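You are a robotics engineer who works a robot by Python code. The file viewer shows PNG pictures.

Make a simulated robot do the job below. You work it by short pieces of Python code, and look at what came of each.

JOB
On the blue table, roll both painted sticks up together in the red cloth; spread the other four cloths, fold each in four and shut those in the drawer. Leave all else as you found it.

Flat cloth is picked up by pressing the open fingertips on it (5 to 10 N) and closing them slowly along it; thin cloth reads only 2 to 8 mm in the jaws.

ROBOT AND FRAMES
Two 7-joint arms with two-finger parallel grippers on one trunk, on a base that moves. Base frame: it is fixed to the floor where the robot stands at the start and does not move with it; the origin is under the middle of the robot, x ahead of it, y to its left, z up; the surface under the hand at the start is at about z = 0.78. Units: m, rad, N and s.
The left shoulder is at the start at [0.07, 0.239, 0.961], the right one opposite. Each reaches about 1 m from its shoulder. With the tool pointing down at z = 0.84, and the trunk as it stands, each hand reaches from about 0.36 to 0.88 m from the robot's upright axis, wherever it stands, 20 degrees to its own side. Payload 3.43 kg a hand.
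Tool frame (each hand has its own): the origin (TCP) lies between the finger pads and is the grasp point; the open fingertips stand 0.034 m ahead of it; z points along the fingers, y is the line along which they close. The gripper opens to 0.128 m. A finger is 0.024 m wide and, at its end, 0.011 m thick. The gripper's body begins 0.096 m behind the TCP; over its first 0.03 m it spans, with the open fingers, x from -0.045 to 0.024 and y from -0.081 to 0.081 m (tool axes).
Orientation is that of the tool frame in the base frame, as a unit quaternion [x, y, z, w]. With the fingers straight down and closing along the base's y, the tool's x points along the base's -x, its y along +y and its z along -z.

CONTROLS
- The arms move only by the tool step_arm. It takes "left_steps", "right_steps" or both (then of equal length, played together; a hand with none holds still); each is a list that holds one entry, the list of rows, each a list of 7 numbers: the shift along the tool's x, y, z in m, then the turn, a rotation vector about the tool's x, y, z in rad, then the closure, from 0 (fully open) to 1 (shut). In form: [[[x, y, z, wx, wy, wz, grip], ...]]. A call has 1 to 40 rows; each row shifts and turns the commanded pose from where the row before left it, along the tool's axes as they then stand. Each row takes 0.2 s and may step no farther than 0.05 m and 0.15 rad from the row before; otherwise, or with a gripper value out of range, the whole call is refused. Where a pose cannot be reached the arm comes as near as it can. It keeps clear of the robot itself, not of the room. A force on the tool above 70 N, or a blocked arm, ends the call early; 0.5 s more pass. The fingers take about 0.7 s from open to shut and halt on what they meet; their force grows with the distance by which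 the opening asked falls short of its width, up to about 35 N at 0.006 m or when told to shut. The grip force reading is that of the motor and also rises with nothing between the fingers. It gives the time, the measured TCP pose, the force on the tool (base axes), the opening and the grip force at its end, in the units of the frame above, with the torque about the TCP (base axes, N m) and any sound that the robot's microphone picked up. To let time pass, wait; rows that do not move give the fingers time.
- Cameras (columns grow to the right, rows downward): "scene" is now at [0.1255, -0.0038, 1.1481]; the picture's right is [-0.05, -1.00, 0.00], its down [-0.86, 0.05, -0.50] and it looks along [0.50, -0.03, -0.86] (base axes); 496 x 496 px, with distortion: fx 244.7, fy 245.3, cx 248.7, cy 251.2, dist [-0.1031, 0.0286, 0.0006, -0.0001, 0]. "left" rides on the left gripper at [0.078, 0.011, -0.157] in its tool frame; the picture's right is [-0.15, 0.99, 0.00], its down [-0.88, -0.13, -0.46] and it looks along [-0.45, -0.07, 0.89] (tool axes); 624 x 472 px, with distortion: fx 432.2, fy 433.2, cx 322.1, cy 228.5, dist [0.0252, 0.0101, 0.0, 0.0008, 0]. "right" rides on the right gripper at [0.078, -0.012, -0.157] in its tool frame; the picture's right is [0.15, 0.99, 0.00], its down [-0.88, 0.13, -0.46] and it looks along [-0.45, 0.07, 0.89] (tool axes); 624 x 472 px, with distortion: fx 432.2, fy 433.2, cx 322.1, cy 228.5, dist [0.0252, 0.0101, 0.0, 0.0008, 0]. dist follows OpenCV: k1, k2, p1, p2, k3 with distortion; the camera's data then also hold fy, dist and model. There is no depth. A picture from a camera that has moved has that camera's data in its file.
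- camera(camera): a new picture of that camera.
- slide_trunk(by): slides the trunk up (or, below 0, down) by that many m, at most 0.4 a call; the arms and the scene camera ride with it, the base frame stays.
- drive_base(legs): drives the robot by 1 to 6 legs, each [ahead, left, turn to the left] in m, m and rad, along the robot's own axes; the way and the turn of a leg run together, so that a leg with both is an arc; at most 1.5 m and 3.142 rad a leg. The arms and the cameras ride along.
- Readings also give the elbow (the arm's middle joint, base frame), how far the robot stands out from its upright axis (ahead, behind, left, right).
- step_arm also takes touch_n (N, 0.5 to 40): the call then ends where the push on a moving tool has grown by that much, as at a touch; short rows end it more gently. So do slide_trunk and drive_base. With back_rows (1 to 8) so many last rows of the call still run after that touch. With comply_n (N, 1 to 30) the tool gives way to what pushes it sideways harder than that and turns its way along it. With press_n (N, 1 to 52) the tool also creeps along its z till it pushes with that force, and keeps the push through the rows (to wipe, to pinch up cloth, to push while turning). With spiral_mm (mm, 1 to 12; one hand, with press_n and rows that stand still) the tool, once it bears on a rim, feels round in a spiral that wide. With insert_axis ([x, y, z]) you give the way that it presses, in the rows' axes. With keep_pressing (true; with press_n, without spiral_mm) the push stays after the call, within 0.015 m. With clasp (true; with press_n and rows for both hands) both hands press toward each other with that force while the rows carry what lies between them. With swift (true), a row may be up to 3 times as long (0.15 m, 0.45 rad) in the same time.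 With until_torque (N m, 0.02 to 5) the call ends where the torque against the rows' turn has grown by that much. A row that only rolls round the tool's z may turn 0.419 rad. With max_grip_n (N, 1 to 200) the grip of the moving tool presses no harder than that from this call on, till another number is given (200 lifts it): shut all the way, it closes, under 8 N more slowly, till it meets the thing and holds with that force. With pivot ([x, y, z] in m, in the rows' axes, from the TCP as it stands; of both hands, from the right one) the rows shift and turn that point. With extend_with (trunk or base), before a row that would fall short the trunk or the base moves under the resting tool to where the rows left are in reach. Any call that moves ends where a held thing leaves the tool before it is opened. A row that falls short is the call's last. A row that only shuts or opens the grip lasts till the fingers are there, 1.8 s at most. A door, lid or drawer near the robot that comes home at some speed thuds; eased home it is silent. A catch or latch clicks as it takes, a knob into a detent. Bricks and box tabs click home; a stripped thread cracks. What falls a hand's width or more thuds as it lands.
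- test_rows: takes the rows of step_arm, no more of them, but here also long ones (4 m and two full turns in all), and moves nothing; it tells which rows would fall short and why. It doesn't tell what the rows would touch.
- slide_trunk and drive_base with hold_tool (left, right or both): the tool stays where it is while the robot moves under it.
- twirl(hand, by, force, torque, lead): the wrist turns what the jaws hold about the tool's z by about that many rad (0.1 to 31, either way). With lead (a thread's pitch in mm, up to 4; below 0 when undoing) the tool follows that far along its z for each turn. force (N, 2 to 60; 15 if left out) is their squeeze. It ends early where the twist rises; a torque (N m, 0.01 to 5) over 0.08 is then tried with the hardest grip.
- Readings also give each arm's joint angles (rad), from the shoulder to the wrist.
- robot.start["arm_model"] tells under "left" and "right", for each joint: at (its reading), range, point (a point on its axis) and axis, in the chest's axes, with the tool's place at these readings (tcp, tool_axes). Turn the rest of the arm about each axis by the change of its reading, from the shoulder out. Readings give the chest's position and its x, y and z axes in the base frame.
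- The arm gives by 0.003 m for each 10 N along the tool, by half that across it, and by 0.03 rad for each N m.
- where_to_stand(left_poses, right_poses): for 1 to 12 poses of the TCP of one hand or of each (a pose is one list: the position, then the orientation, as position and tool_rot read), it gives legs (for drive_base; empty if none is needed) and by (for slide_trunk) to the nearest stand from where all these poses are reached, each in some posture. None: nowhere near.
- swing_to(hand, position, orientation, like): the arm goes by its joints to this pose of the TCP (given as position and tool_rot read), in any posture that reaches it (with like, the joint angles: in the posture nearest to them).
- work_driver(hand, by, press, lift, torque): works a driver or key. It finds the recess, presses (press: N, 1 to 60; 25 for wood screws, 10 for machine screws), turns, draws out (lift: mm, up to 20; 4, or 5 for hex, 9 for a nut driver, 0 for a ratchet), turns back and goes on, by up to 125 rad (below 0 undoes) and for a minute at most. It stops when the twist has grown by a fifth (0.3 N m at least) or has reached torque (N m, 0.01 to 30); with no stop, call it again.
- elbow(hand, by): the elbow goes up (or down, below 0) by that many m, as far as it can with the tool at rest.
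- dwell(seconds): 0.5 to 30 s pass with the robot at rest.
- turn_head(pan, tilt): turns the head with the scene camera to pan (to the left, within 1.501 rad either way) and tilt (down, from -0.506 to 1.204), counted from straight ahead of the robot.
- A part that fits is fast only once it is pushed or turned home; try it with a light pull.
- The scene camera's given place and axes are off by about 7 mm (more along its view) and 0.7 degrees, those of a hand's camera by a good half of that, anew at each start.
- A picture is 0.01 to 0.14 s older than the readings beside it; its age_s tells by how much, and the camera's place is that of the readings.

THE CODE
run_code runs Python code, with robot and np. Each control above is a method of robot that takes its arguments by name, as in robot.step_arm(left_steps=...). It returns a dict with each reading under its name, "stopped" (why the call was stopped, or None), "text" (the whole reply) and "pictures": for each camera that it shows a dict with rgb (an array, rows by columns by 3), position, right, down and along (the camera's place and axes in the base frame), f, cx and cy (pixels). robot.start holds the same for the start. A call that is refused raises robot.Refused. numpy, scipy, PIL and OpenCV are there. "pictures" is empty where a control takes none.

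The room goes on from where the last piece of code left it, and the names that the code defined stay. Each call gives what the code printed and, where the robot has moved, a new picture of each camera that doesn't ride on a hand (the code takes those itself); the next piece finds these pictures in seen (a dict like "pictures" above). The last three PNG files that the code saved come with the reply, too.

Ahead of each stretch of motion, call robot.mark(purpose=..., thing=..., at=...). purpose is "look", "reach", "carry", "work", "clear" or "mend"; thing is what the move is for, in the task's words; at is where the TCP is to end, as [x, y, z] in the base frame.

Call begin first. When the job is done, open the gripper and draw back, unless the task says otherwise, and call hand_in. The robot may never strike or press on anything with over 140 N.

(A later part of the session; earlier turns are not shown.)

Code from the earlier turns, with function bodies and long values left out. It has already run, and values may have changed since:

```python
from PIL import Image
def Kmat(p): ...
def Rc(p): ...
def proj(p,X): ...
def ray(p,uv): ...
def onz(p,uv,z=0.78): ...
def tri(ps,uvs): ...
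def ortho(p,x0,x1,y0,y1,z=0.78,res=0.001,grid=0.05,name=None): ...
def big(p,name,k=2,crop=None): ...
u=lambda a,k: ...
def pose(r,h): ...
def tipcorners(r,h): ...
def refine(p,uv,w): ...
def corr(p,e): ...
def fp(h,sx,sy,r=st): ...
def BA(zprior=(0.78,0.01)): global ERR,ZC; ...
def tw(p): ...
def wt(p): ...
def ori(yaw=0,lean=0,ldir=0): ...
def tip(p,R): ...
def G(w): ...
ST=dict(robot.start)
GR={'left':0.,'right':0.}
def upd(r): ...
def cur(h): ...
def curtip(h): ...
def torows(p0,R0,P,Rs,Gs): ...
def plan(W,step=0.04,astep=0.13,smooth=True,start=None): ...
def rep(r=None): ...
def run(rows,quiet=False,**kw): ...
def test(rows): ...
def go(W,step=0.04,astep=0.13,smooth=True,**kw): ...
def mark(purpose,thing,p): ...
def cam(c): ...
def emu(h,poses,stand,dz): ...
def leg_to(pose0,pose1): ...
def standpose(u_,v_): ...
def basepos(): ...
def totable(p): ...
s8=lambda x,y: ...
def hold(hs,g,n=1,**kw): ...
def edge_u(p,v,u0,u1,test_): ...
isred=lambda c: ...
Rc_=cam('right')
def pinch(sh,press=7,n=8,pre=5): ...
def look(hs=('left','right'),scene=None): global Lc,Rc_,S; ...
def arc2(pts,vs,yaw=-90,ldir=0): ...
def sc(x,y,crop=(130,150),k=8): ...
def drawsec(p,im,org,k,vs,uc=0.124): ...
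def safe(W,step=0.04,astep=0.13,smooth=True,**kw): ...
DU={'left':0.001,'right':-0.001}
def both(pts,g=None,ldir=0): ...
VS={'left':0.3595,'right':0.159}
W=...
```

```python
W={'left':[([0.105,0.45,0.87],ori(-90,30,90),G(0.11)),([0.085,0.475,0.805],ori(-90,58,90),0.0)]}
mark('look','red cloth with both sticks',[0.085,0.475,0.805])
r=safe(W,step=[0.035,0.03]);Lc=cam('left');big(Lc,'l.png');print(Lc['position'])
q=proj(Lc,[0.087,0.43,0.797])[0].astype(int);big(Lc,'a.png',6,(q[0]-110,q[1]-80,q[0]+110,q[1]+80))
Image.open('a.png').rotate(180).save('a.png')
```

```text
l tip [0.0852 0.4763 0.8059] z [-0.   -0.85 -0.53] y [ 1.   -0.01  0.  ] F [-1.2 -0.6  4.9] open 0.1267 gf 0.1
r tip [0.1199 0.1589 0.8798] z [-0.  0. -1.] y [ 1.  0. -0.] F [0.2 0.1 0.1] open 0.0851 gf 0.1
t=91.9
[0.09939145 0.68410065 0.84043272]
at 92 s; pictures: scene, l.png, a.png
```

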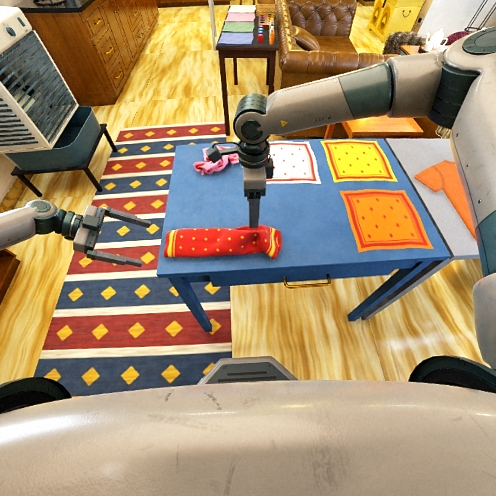

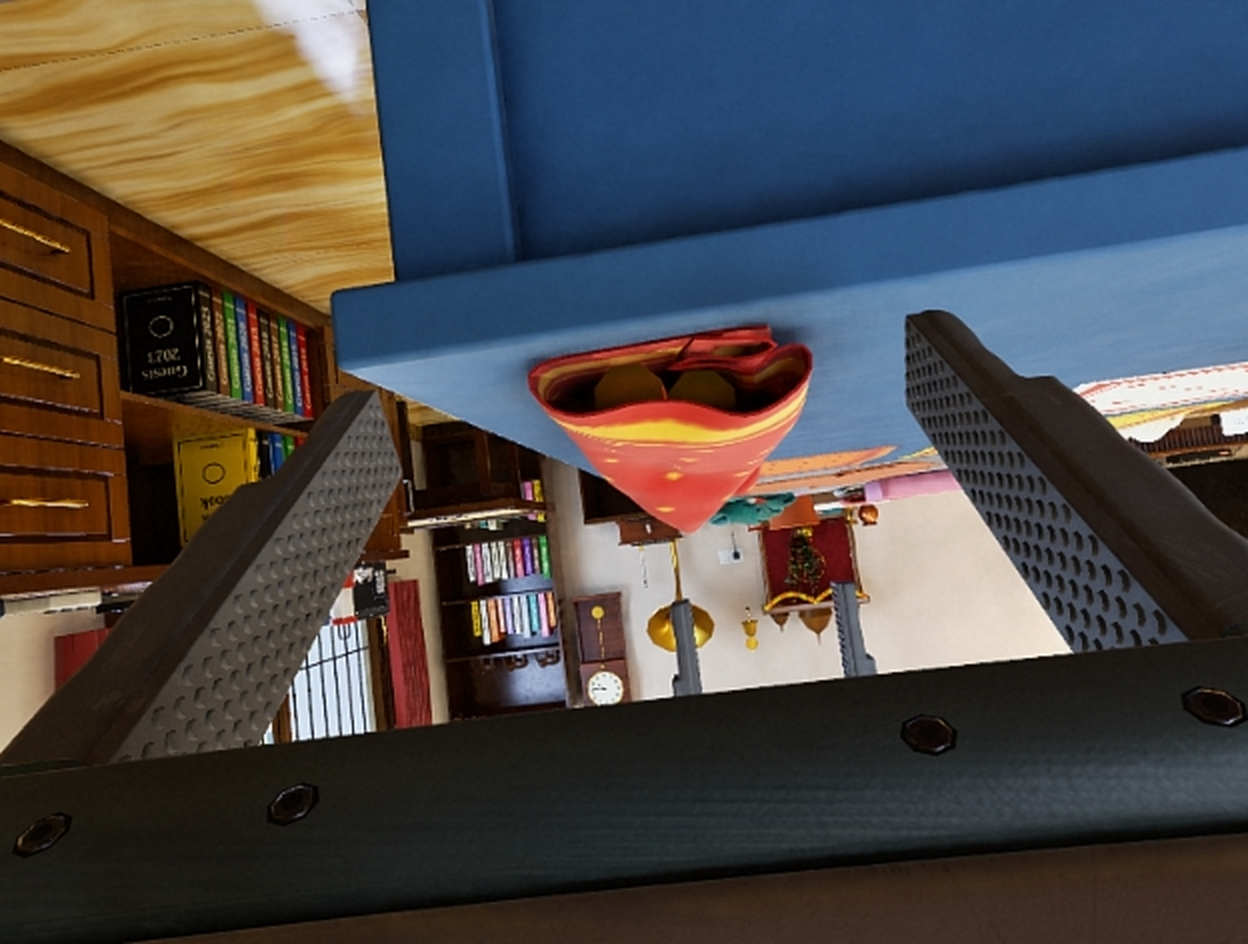

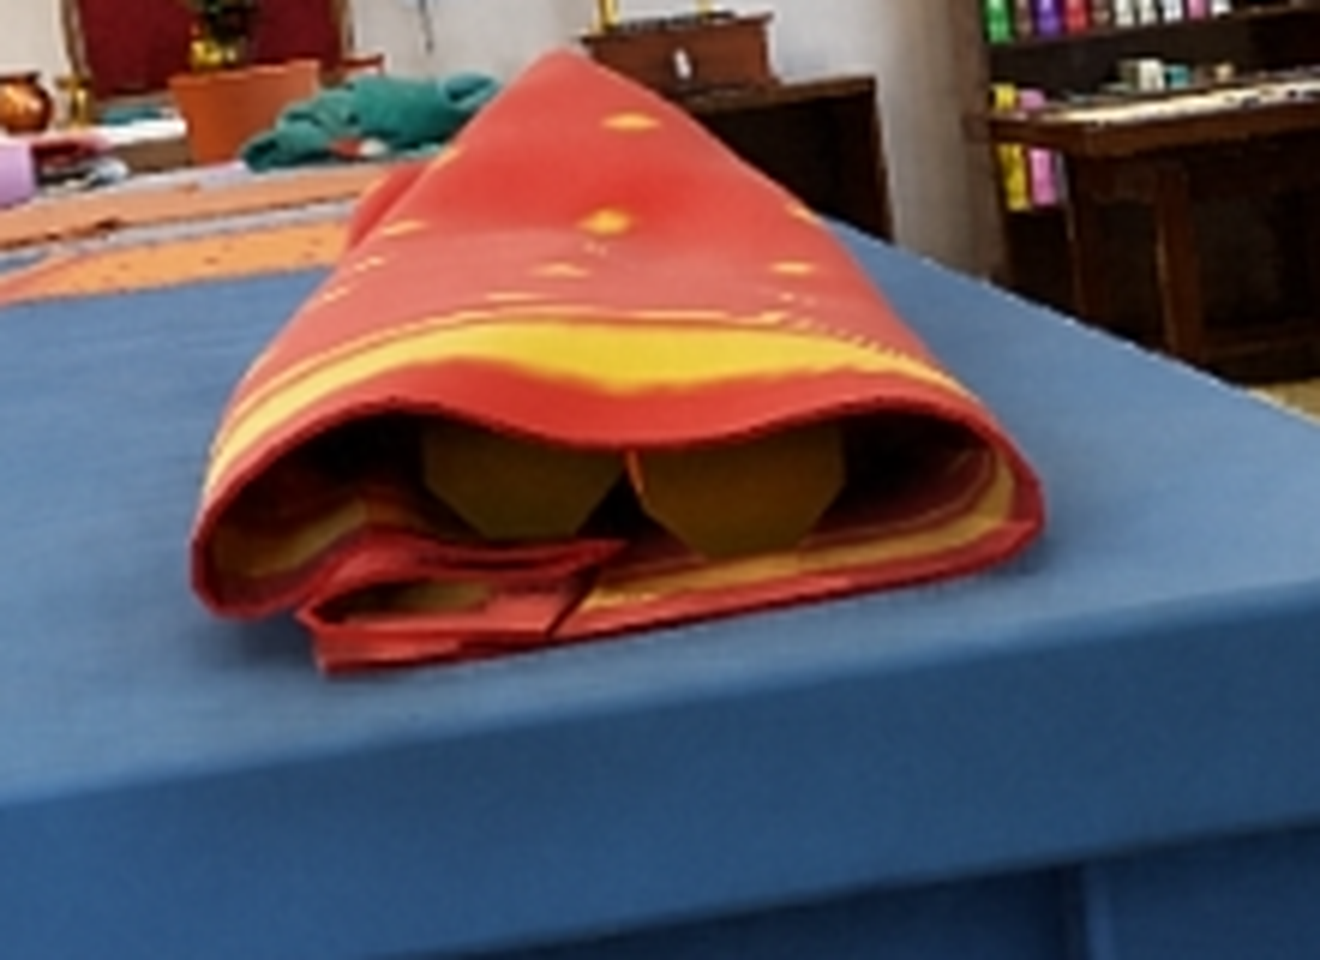

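```python
Lend=Lc
print(onz(Rc_,[u((1345-936,165),1.5)],0.82))
W={'left':[([0.083,0.45,0.865],ori(-90,28,90),G(0.06)),([0.079,0.355,0.86],ori(-90),G(0.004)),([0.079,0.35,0.825],None,None)],
   'right':[([0.10,0.16,0.875],None,G(0.045)),([0.080,0.16,0.862],None,G(0.004)),([0.079,0.16,0.825],None,None)]}
mark('mend','red cloth with both sticks',[0.079,0.16,0.81])
r=safe(W,step=[0.035,0.03,0.014])
r=run({h:[[0,0,0,0,0,0,GR[h]]]*9 for h in('left','right')},press_n=4,quiet=True);rep(r)
look(scene=(130,170,330,290,8))
```

```text
[[0.08876286 0.18108564 0.82      ]]
l tip [0.0786 0.3499 0.8243] z [-0.  0. -1.] y [ 1. -0. -0.] F [0.5 0.6 0.8] open 0.0032 gf 0.0
r tip [0.0789 0.1601 0.8249] z [-0.    0.01 -1.  ] y [ 1. -0. -0.] F [0.6 1.  0.4] open 0.0044 gf 0.1
t=95.1
l tip [0.0789 0.3503 0.8189] z [-0.  0. -1.] y [ 1. -0. -0.] F [0.3 0.4 1. ] open 0.0032 gf 0.0
r tip [0.0791 0.1604 0.8129] z [-0.    0.01 -1.  ] y [ 1. -0. -0.] F [-0.3  0.   0.8] open 0.0044 gf 0.1
at 97 s; pictures: scene, h.png, s.png
```

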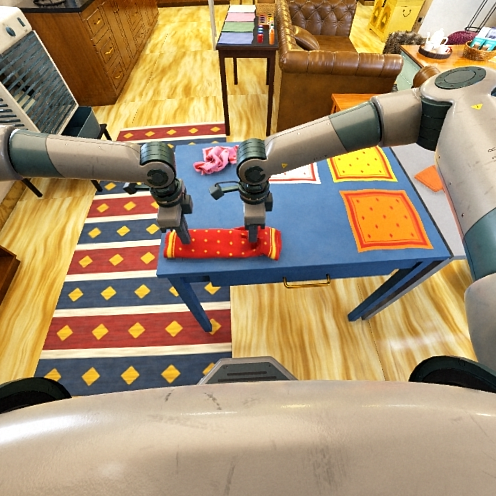

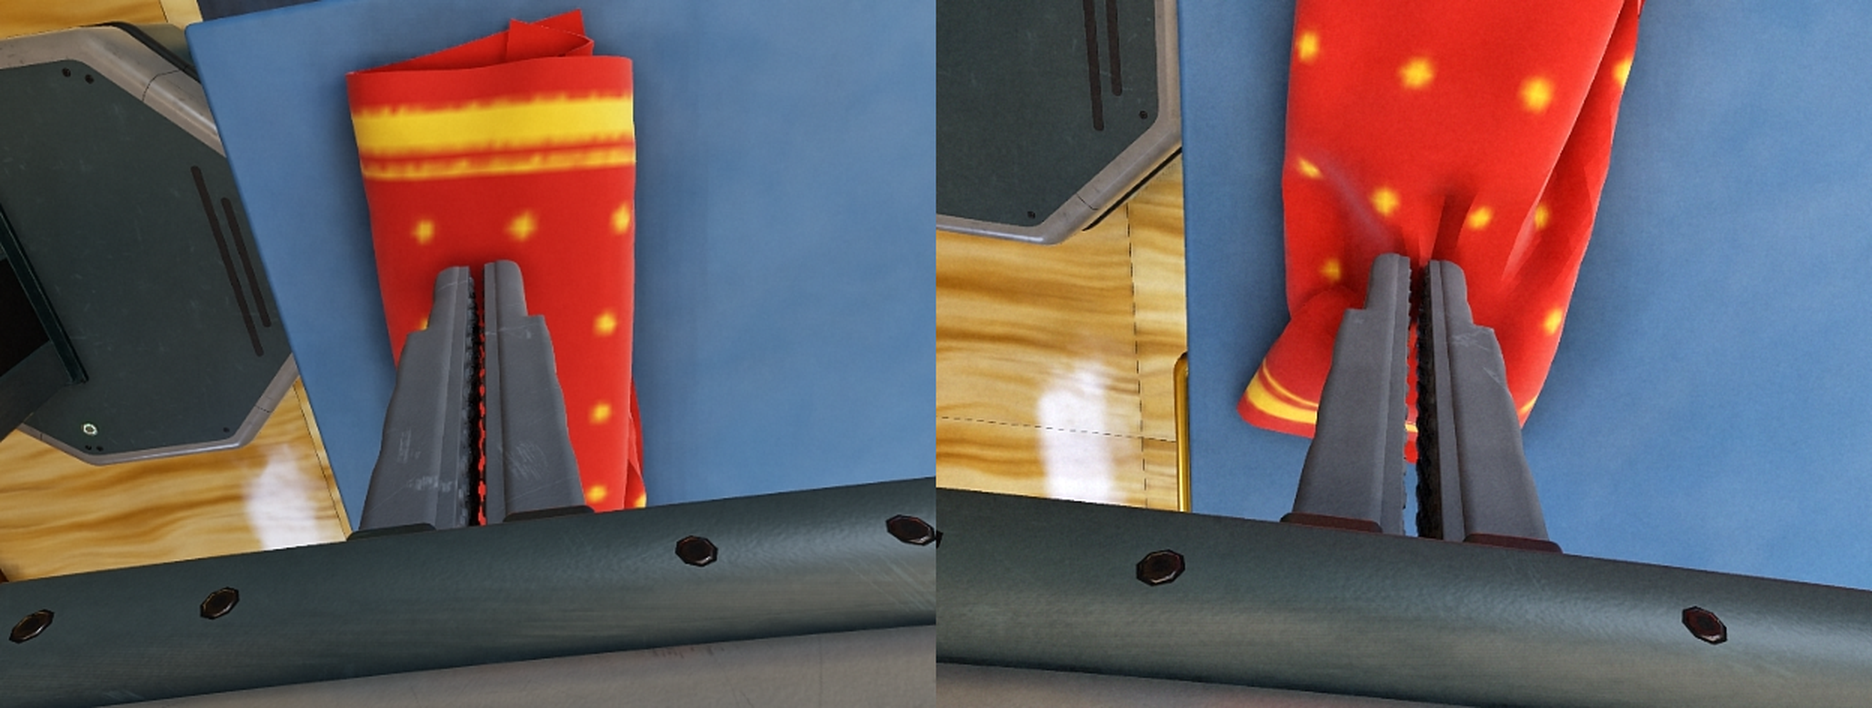

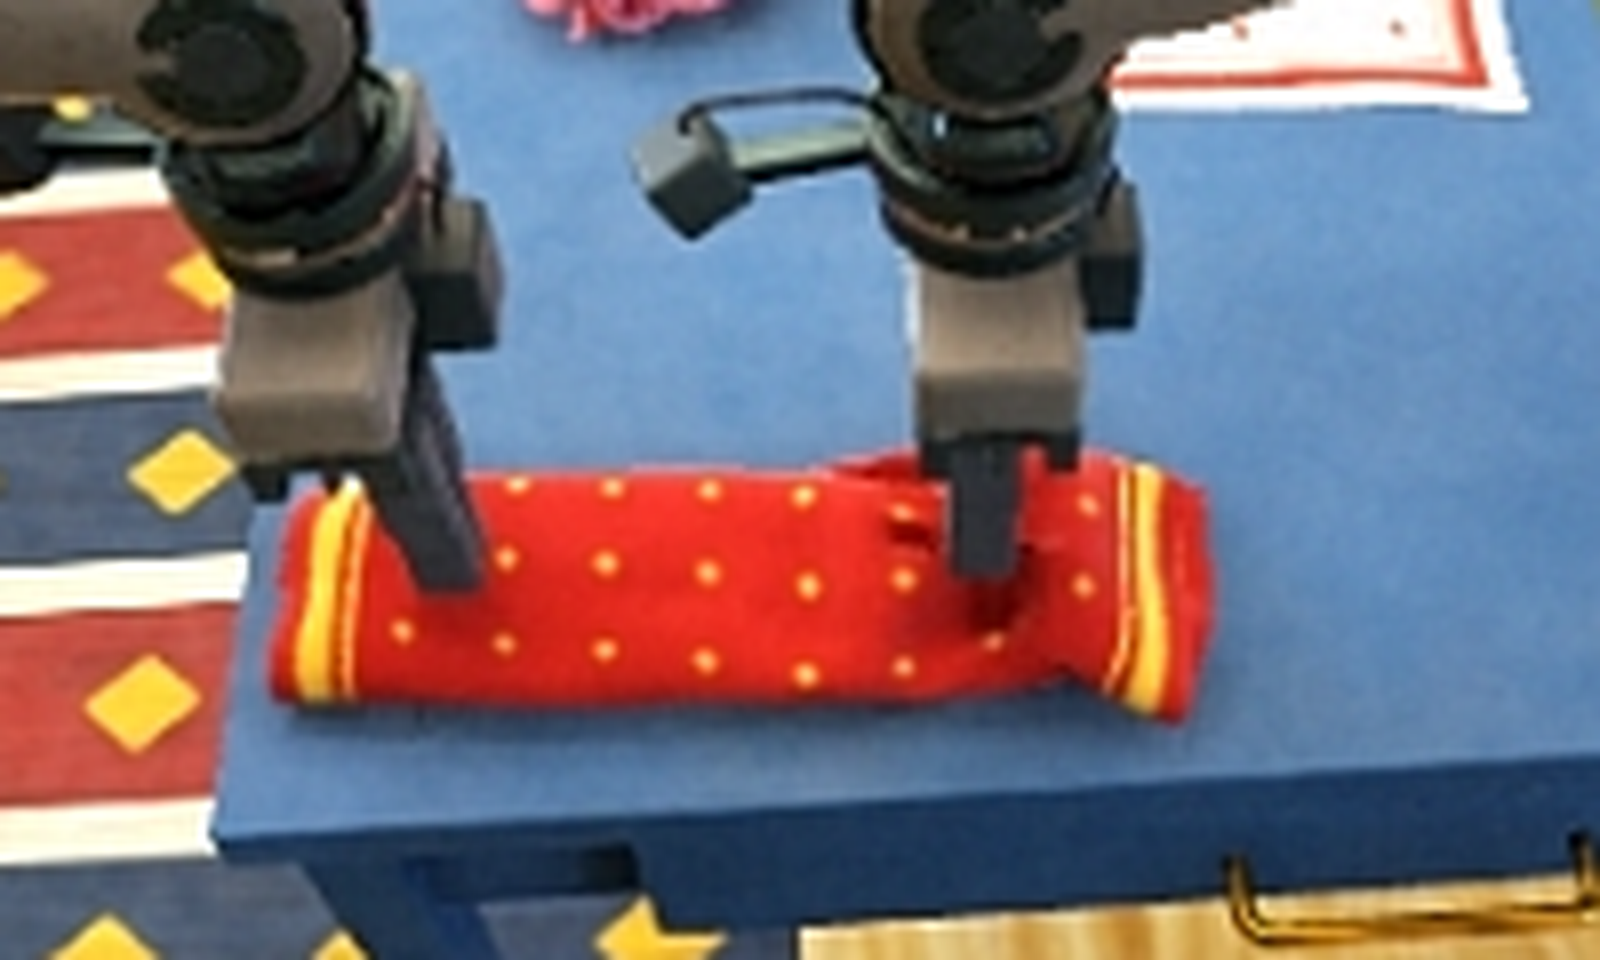

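```python
r=run({h:[[0,0,0,0,0,0,GR[h]]]*10 for h in('left','right')},press_n=5,quiet=True);rep(r)
if min(ST[h+'_contact_force'][2] for h in('left','right'))>3 and all(0.803<curtip(h)[2]<0.815 for h in('left','right')):
    mark('mend','red cloth with both sticks',[0.119,0.16,0.81])
    r=run({h:[[0,0.004,0,0,0,0,GR[h]]]*10 for h in('left','right')},press_n=5,quiet=True);rep(r)
look(scene=(130,170,330,290,8))
```

```text
l tip [0.0785 0.3499 0.8106] z [ 0.  0. -1.] y [ 1. -0.  0.] F [0.1 0.9 0.9] open 0.0032 gf 0.0
r tip [0.0788 0.1606 0.8074] z [-0.    0.01 -1.  ] y [ 1. -0. -0.] F [-1.1 -0.5  4.7] open 0.0044 gf 0.1
at 100 s; pictures: scene, h.png, s.png
```

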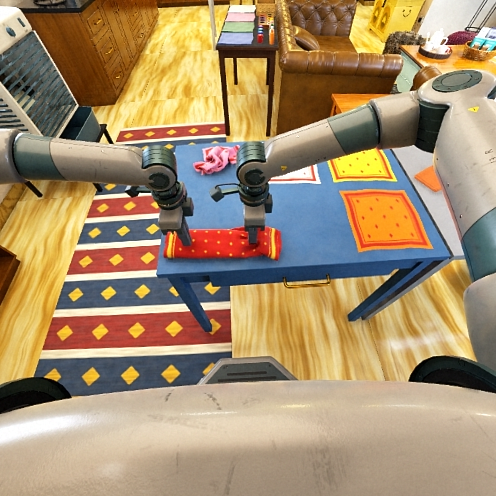

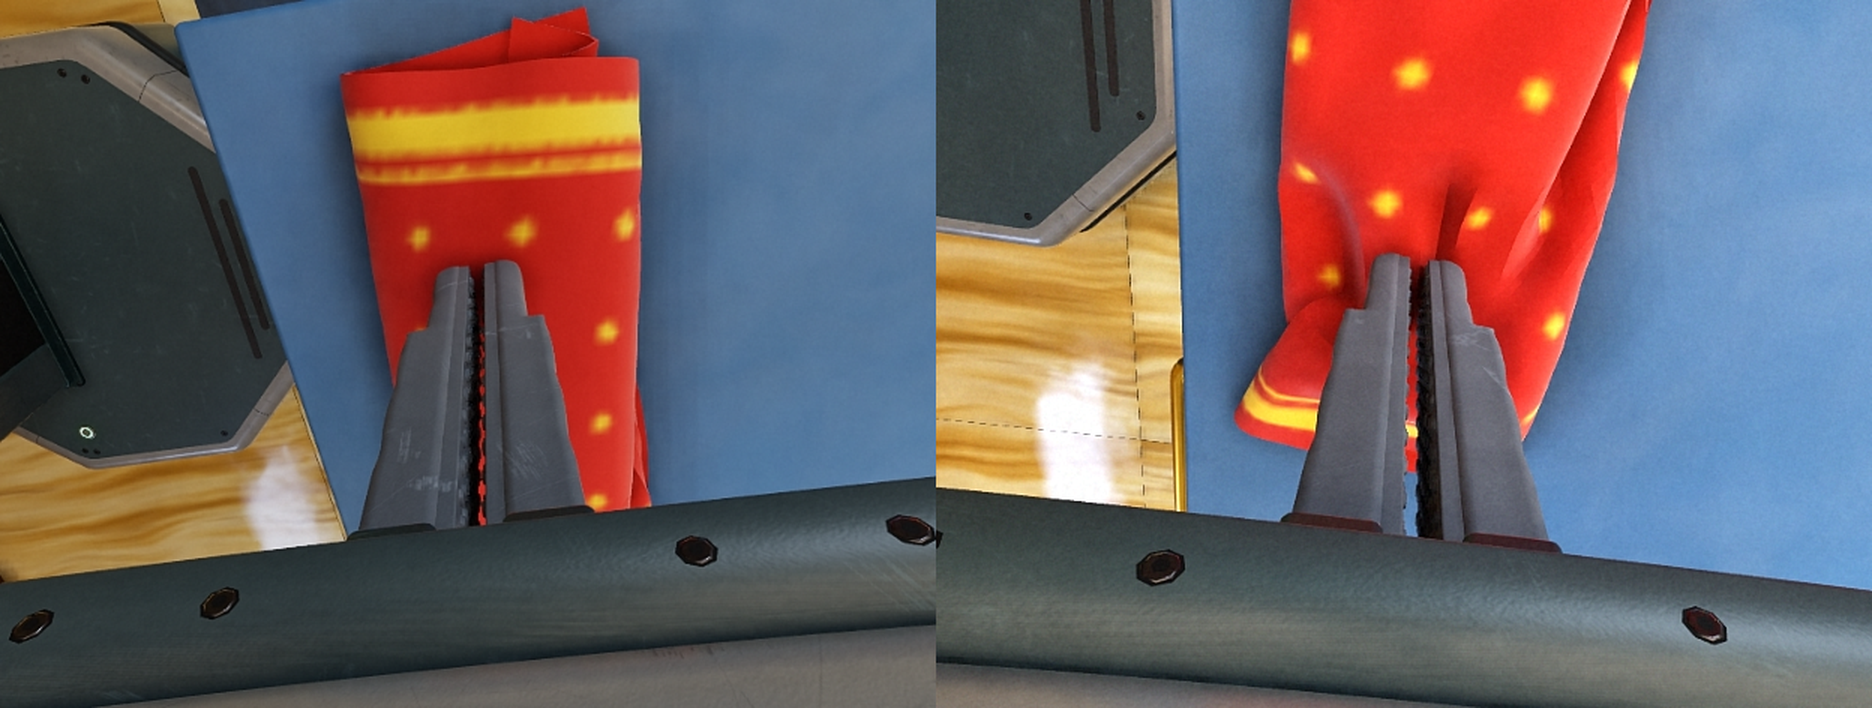

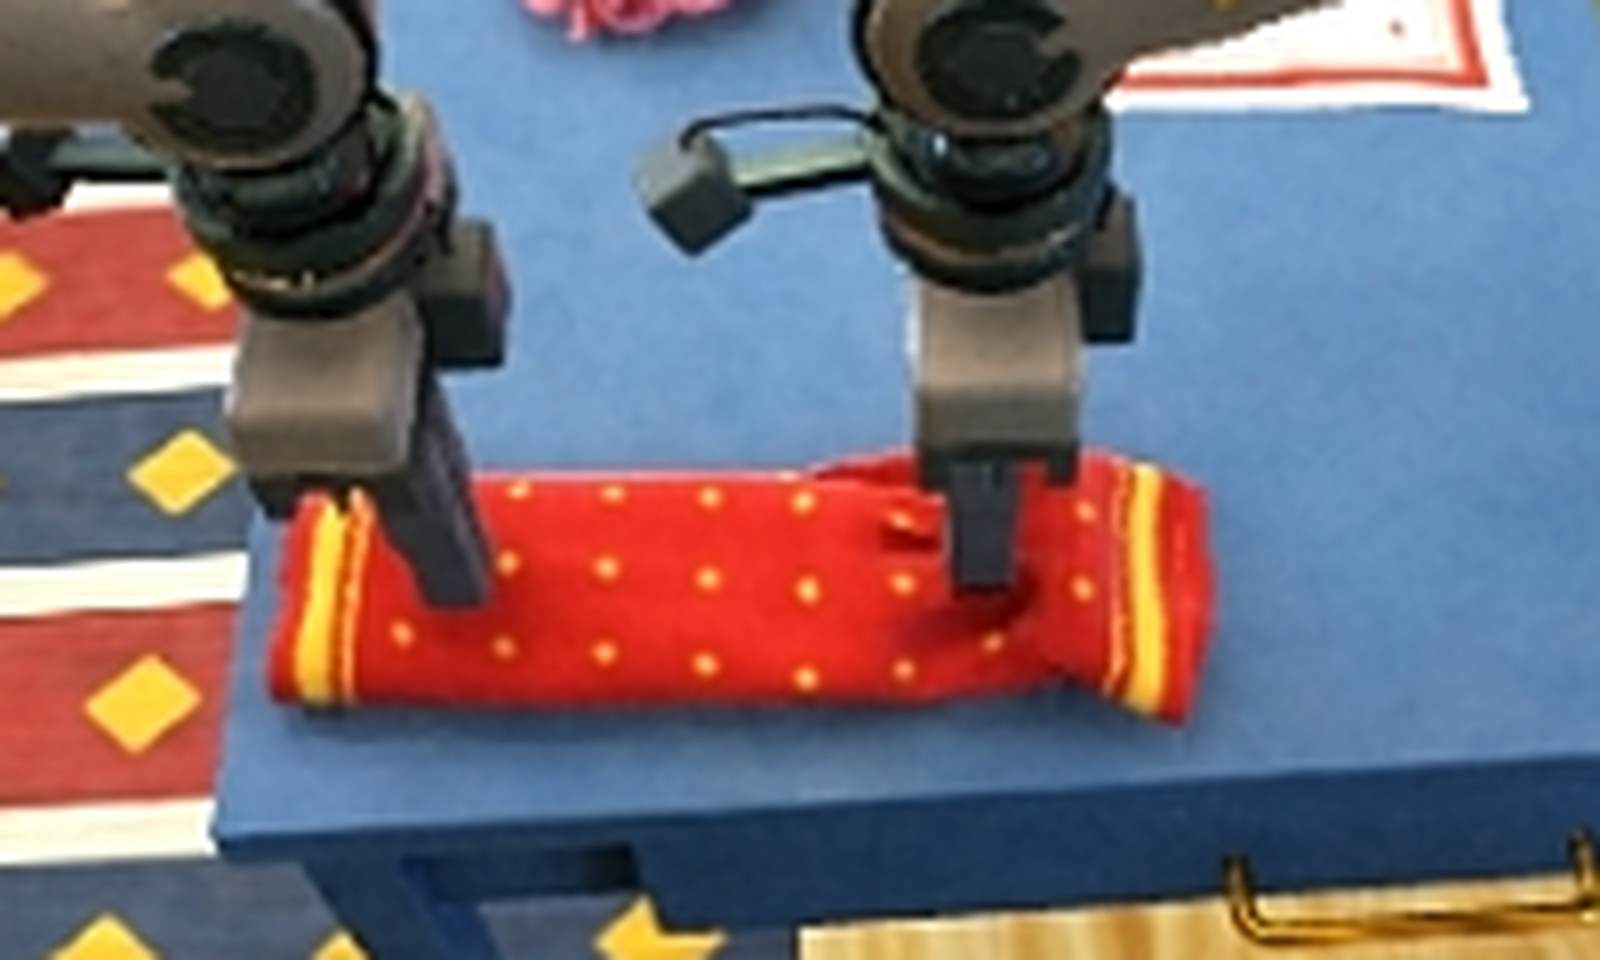

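```python
mark('mend','red cloth with both sticks',[0.119,0.16,0.81])
r=run({'left':[[0,0,0.002,0,0,0,GR['left']]]+[[0,0,0,0,0,0,GR['left']]]*3+[[0,0.004,0,0,0,0,GR['left']]]*10,
       'right':[[0,0,0,0,0,0,GR['right']]]*4+[[0,0.004,0,0,0,0,GR['right']]]*10},press_n=5,quiet=True);rep(r)
look(scene=(130,170,330,290,8))
```

```text
l tip [0.12   0.3493 0.8085] z [ 0.01 -0.   -1.  ] y [ 1.   -0.    0.01] F [ 0.3 -0.1  8. ] open 0.0035 gf 0.8
r tip [0.1181 0.1599 0.8089] z [-0.    0.01 -1.  ] y [ 1. -0. -0.] F [-0.3 -0.5  4.5] open 0.0044 gf 0.3
at 103 s; pictures: scene, h.png, s.png
```

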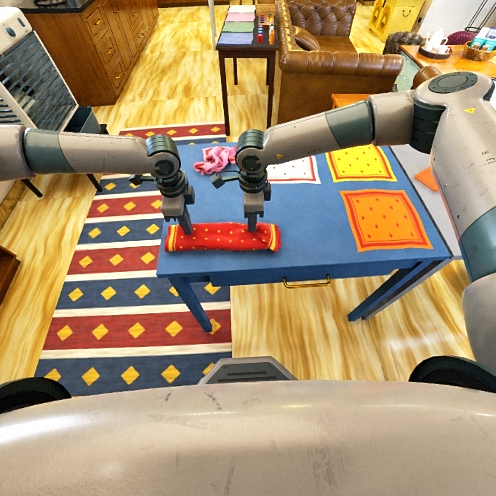

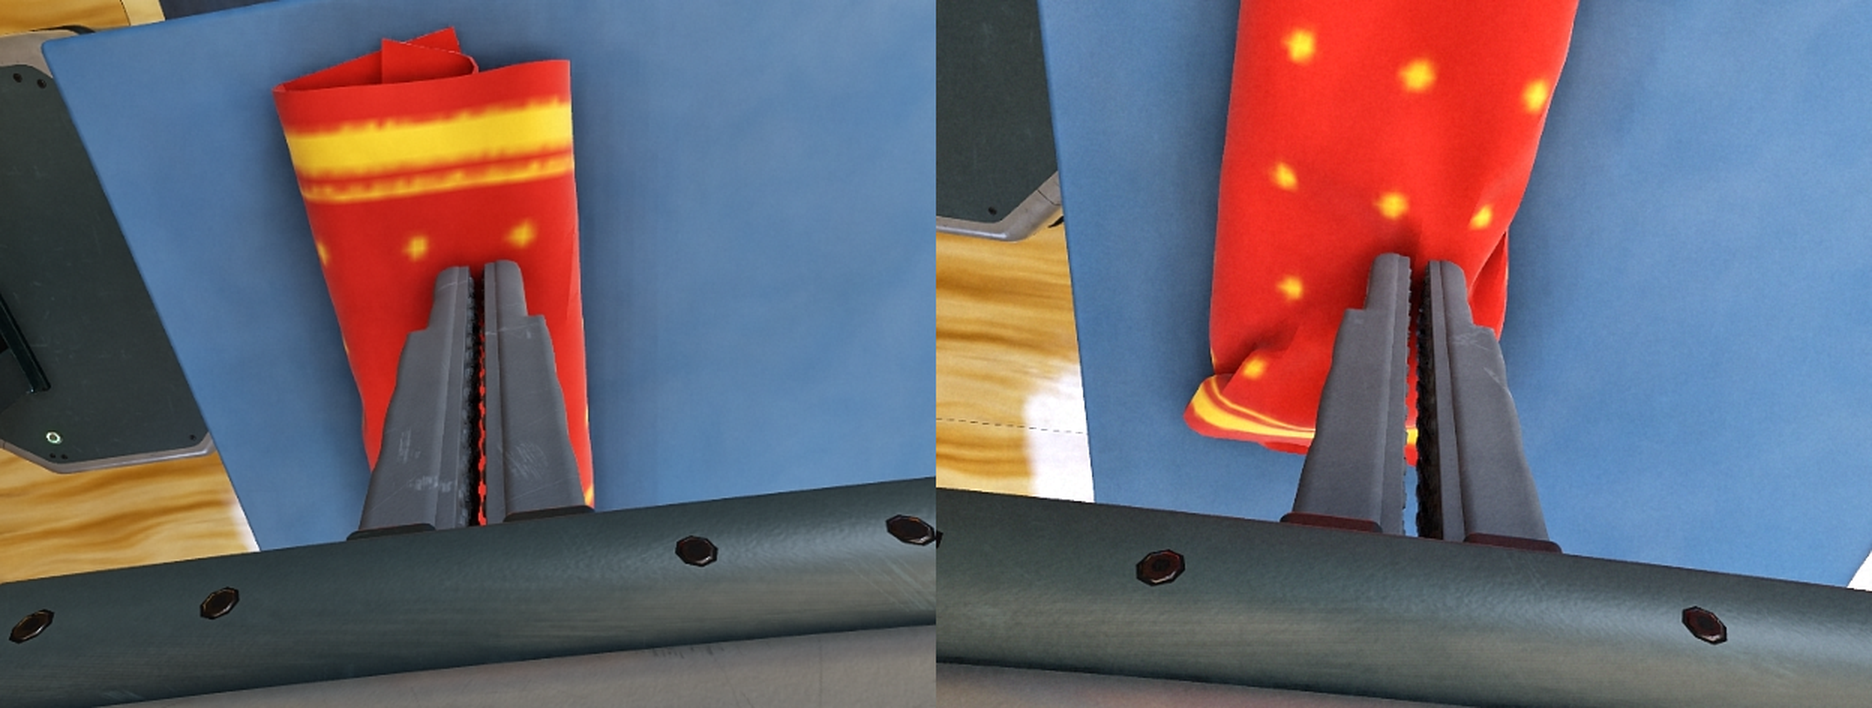

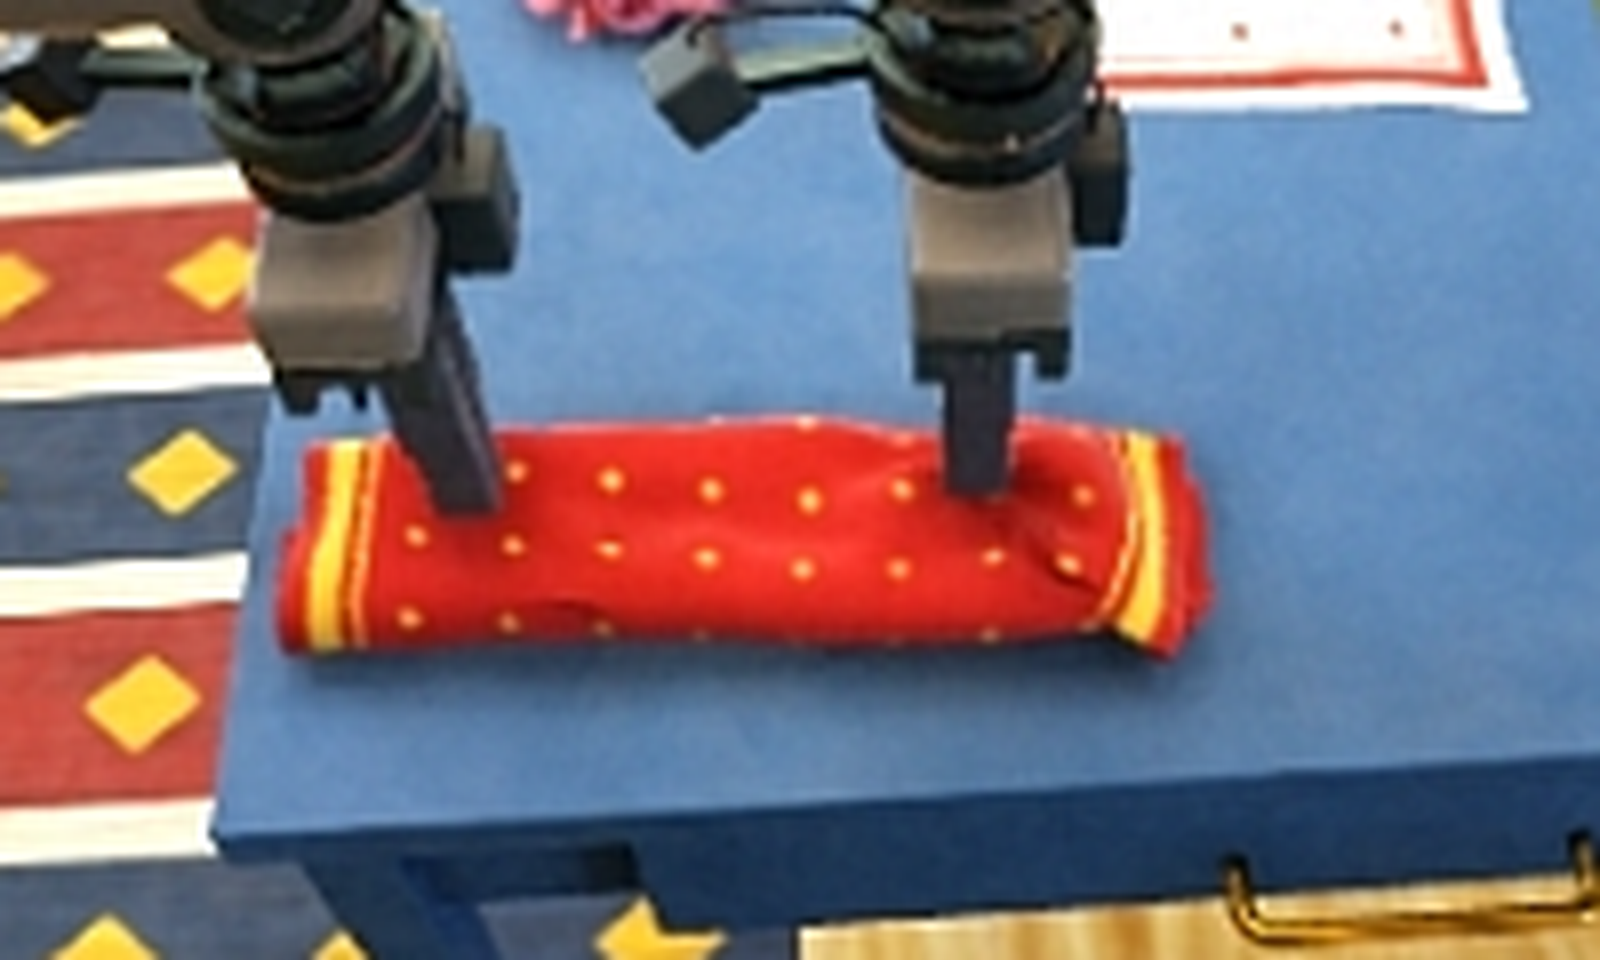

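```python
def stroke(d,pre=0,press=5,step=0.005):
    n=int(round(abs(d)/step));rows={}
    for h in('left','right'):
        p,R=cur(h);e=R.inv().apply([d/n,0,0])
        rows[h]=[[0,0,0,0,0,0,GR[h]]]*pre+[[float(e[0]),float(e[1]),0,0,0,0,GR[h]]]*n
    r=run(rows,press_n=press,quiet=True);rep(r);return r
VS={'left':0.35,'right':0.16}
def hop(u_,z_=0.8095,zt=0.826):
    W={h:[([curtip(h)[0]-0.1*(curtip(h)[0]-u_),VS[h],zt],None,None),([u_+0.1*(curtip(h)[0]-u_),VS[h],zt],None,None),([u_,VS[h],z_],ori(-90),None)] for h in VS}
    return safe(W,step=[0.012,0.02,0.01])
mark('mend','red cloth with both sticks',[0.147,0.16,0.81])
stroke(0.028)
look(scene=(130,170,330,290,8))
```

```text
l tip [0.1469 0.3498 0.8081] z [-0. -0. -1.] y [ 1. -0. -0.] F [-1.3  0.3  4.8] open 0.0032 gf 0.1
r tip [0.1462 0.16   0.8093] z [-0.01  0.01 -1.  ] y [ 1.   -0.   -0.01] F [-0.3 -0.5  5.7] open 0.0044 gf 0.5
at 105 s; pictures: scene, h.png, s.png
```

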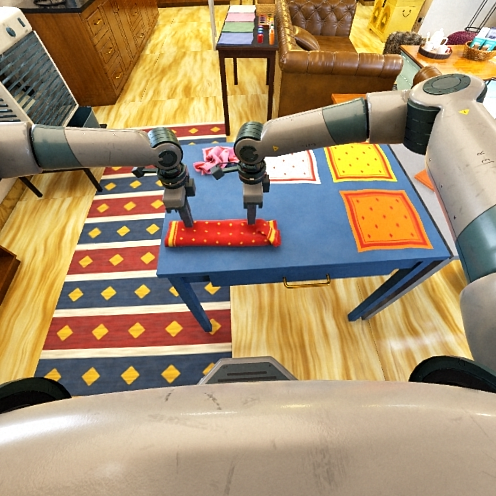

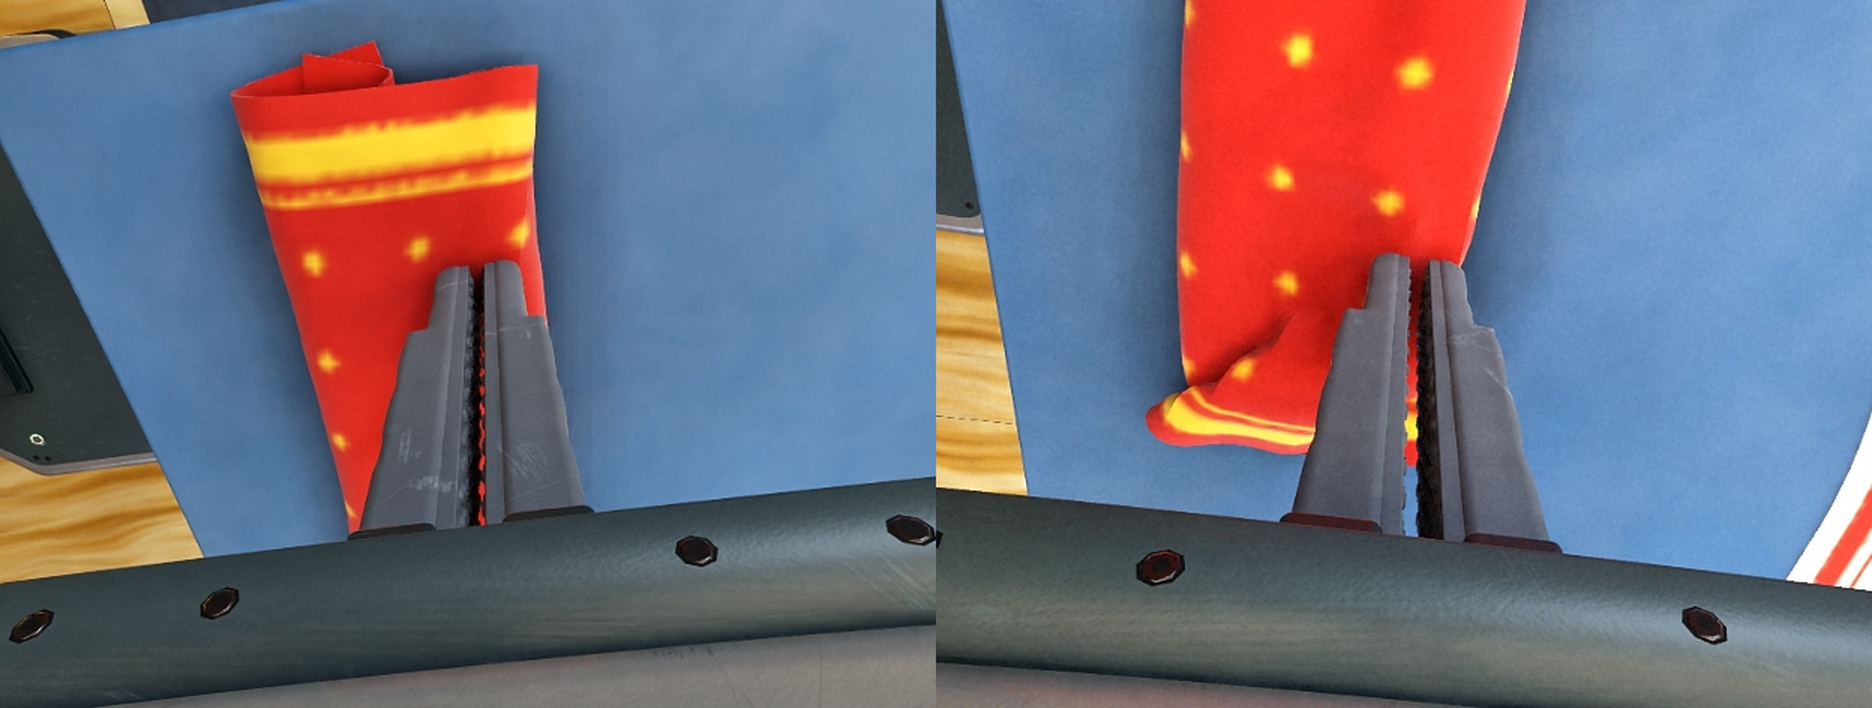

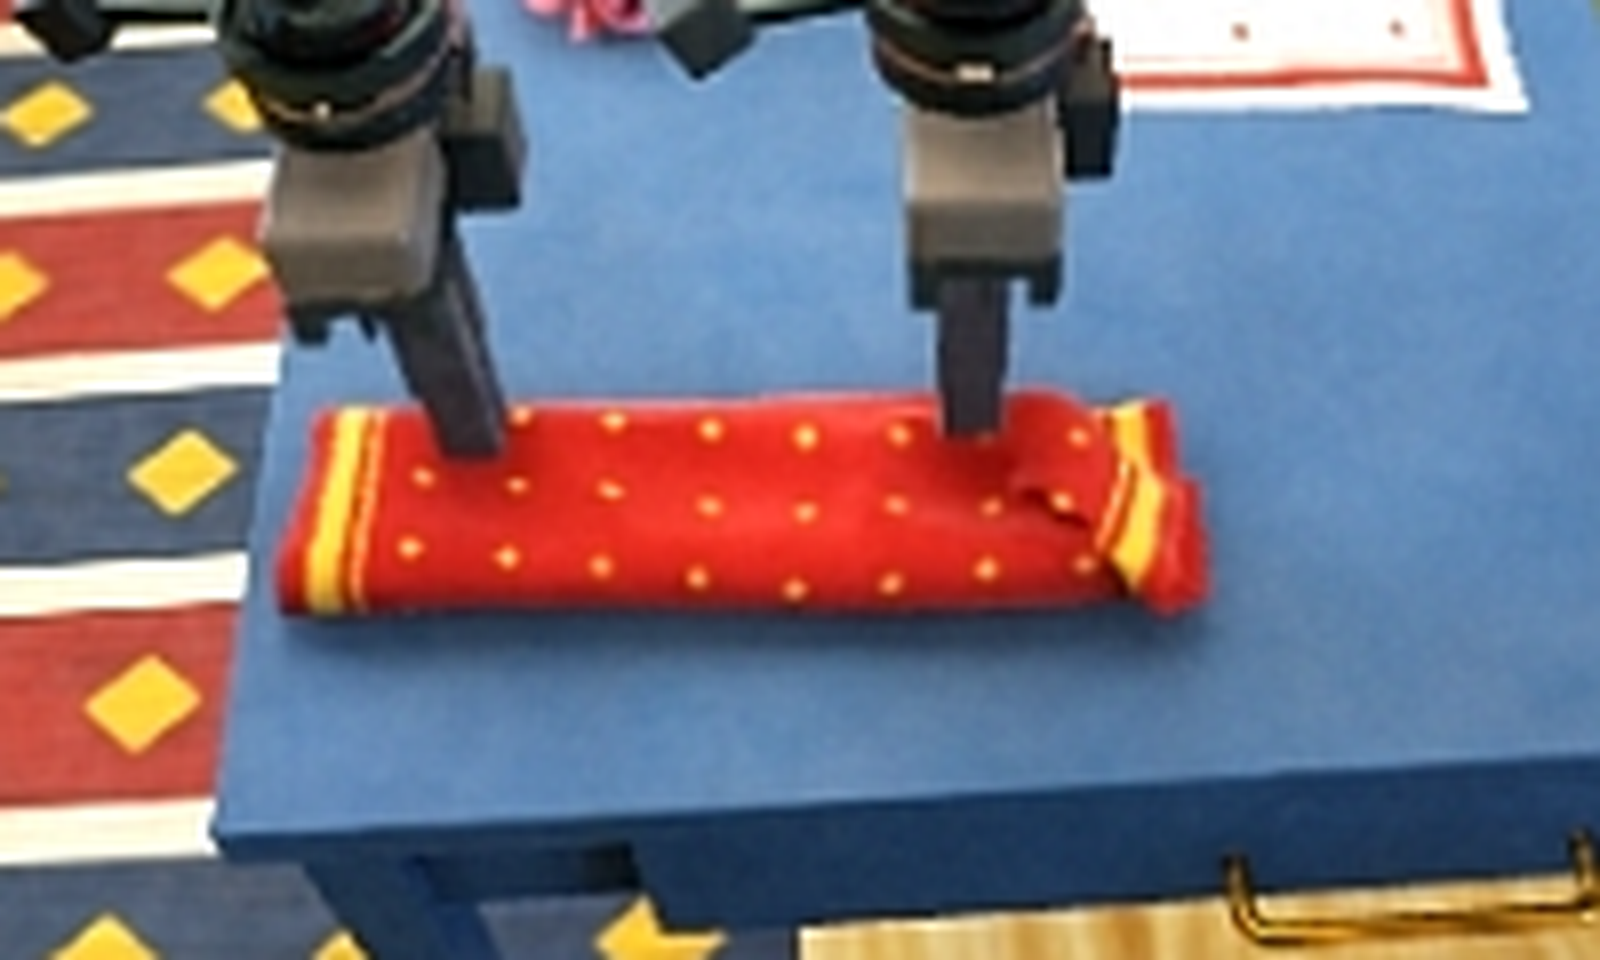

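```python
mark('mend','red cloth with both sticks',[0.18,0.16,0.81])
hop(0.116,0.808)
stroke(0.062,pre=3)
look(scene=(130,170,330,290,8))
```

```text
l tip [0.116  0.3509 0.8061] z [-0.  0. -1.] y [ 1. -0. -0.] F [0.3 0.6 1. ] open 0.0032 gf 0.1
r tip [0.1166 0.1603 0.8054] z [ 0.  0. -1.] y [ 1. -0.  0.] F [ 0.3 -0.3  0.3] open 0.0044 gf 0.1
t=106.5
l tip [0.1775 0.3501 0.7943] z [-0.  0. -1.] y [ 1. -0. -0.] F [-1.4  0.4  1.8] open 0.0032 gf 0.1
r tip [0.1785 0.1597 0.7893] z [ 0.01  0.   -1.  ] y [ 1.   -0.    0.01] F [-0.5 -0.5  0.5] open 0.0044 gf 0.1
at 110 s; pictures: scene, h.png, s.png
```

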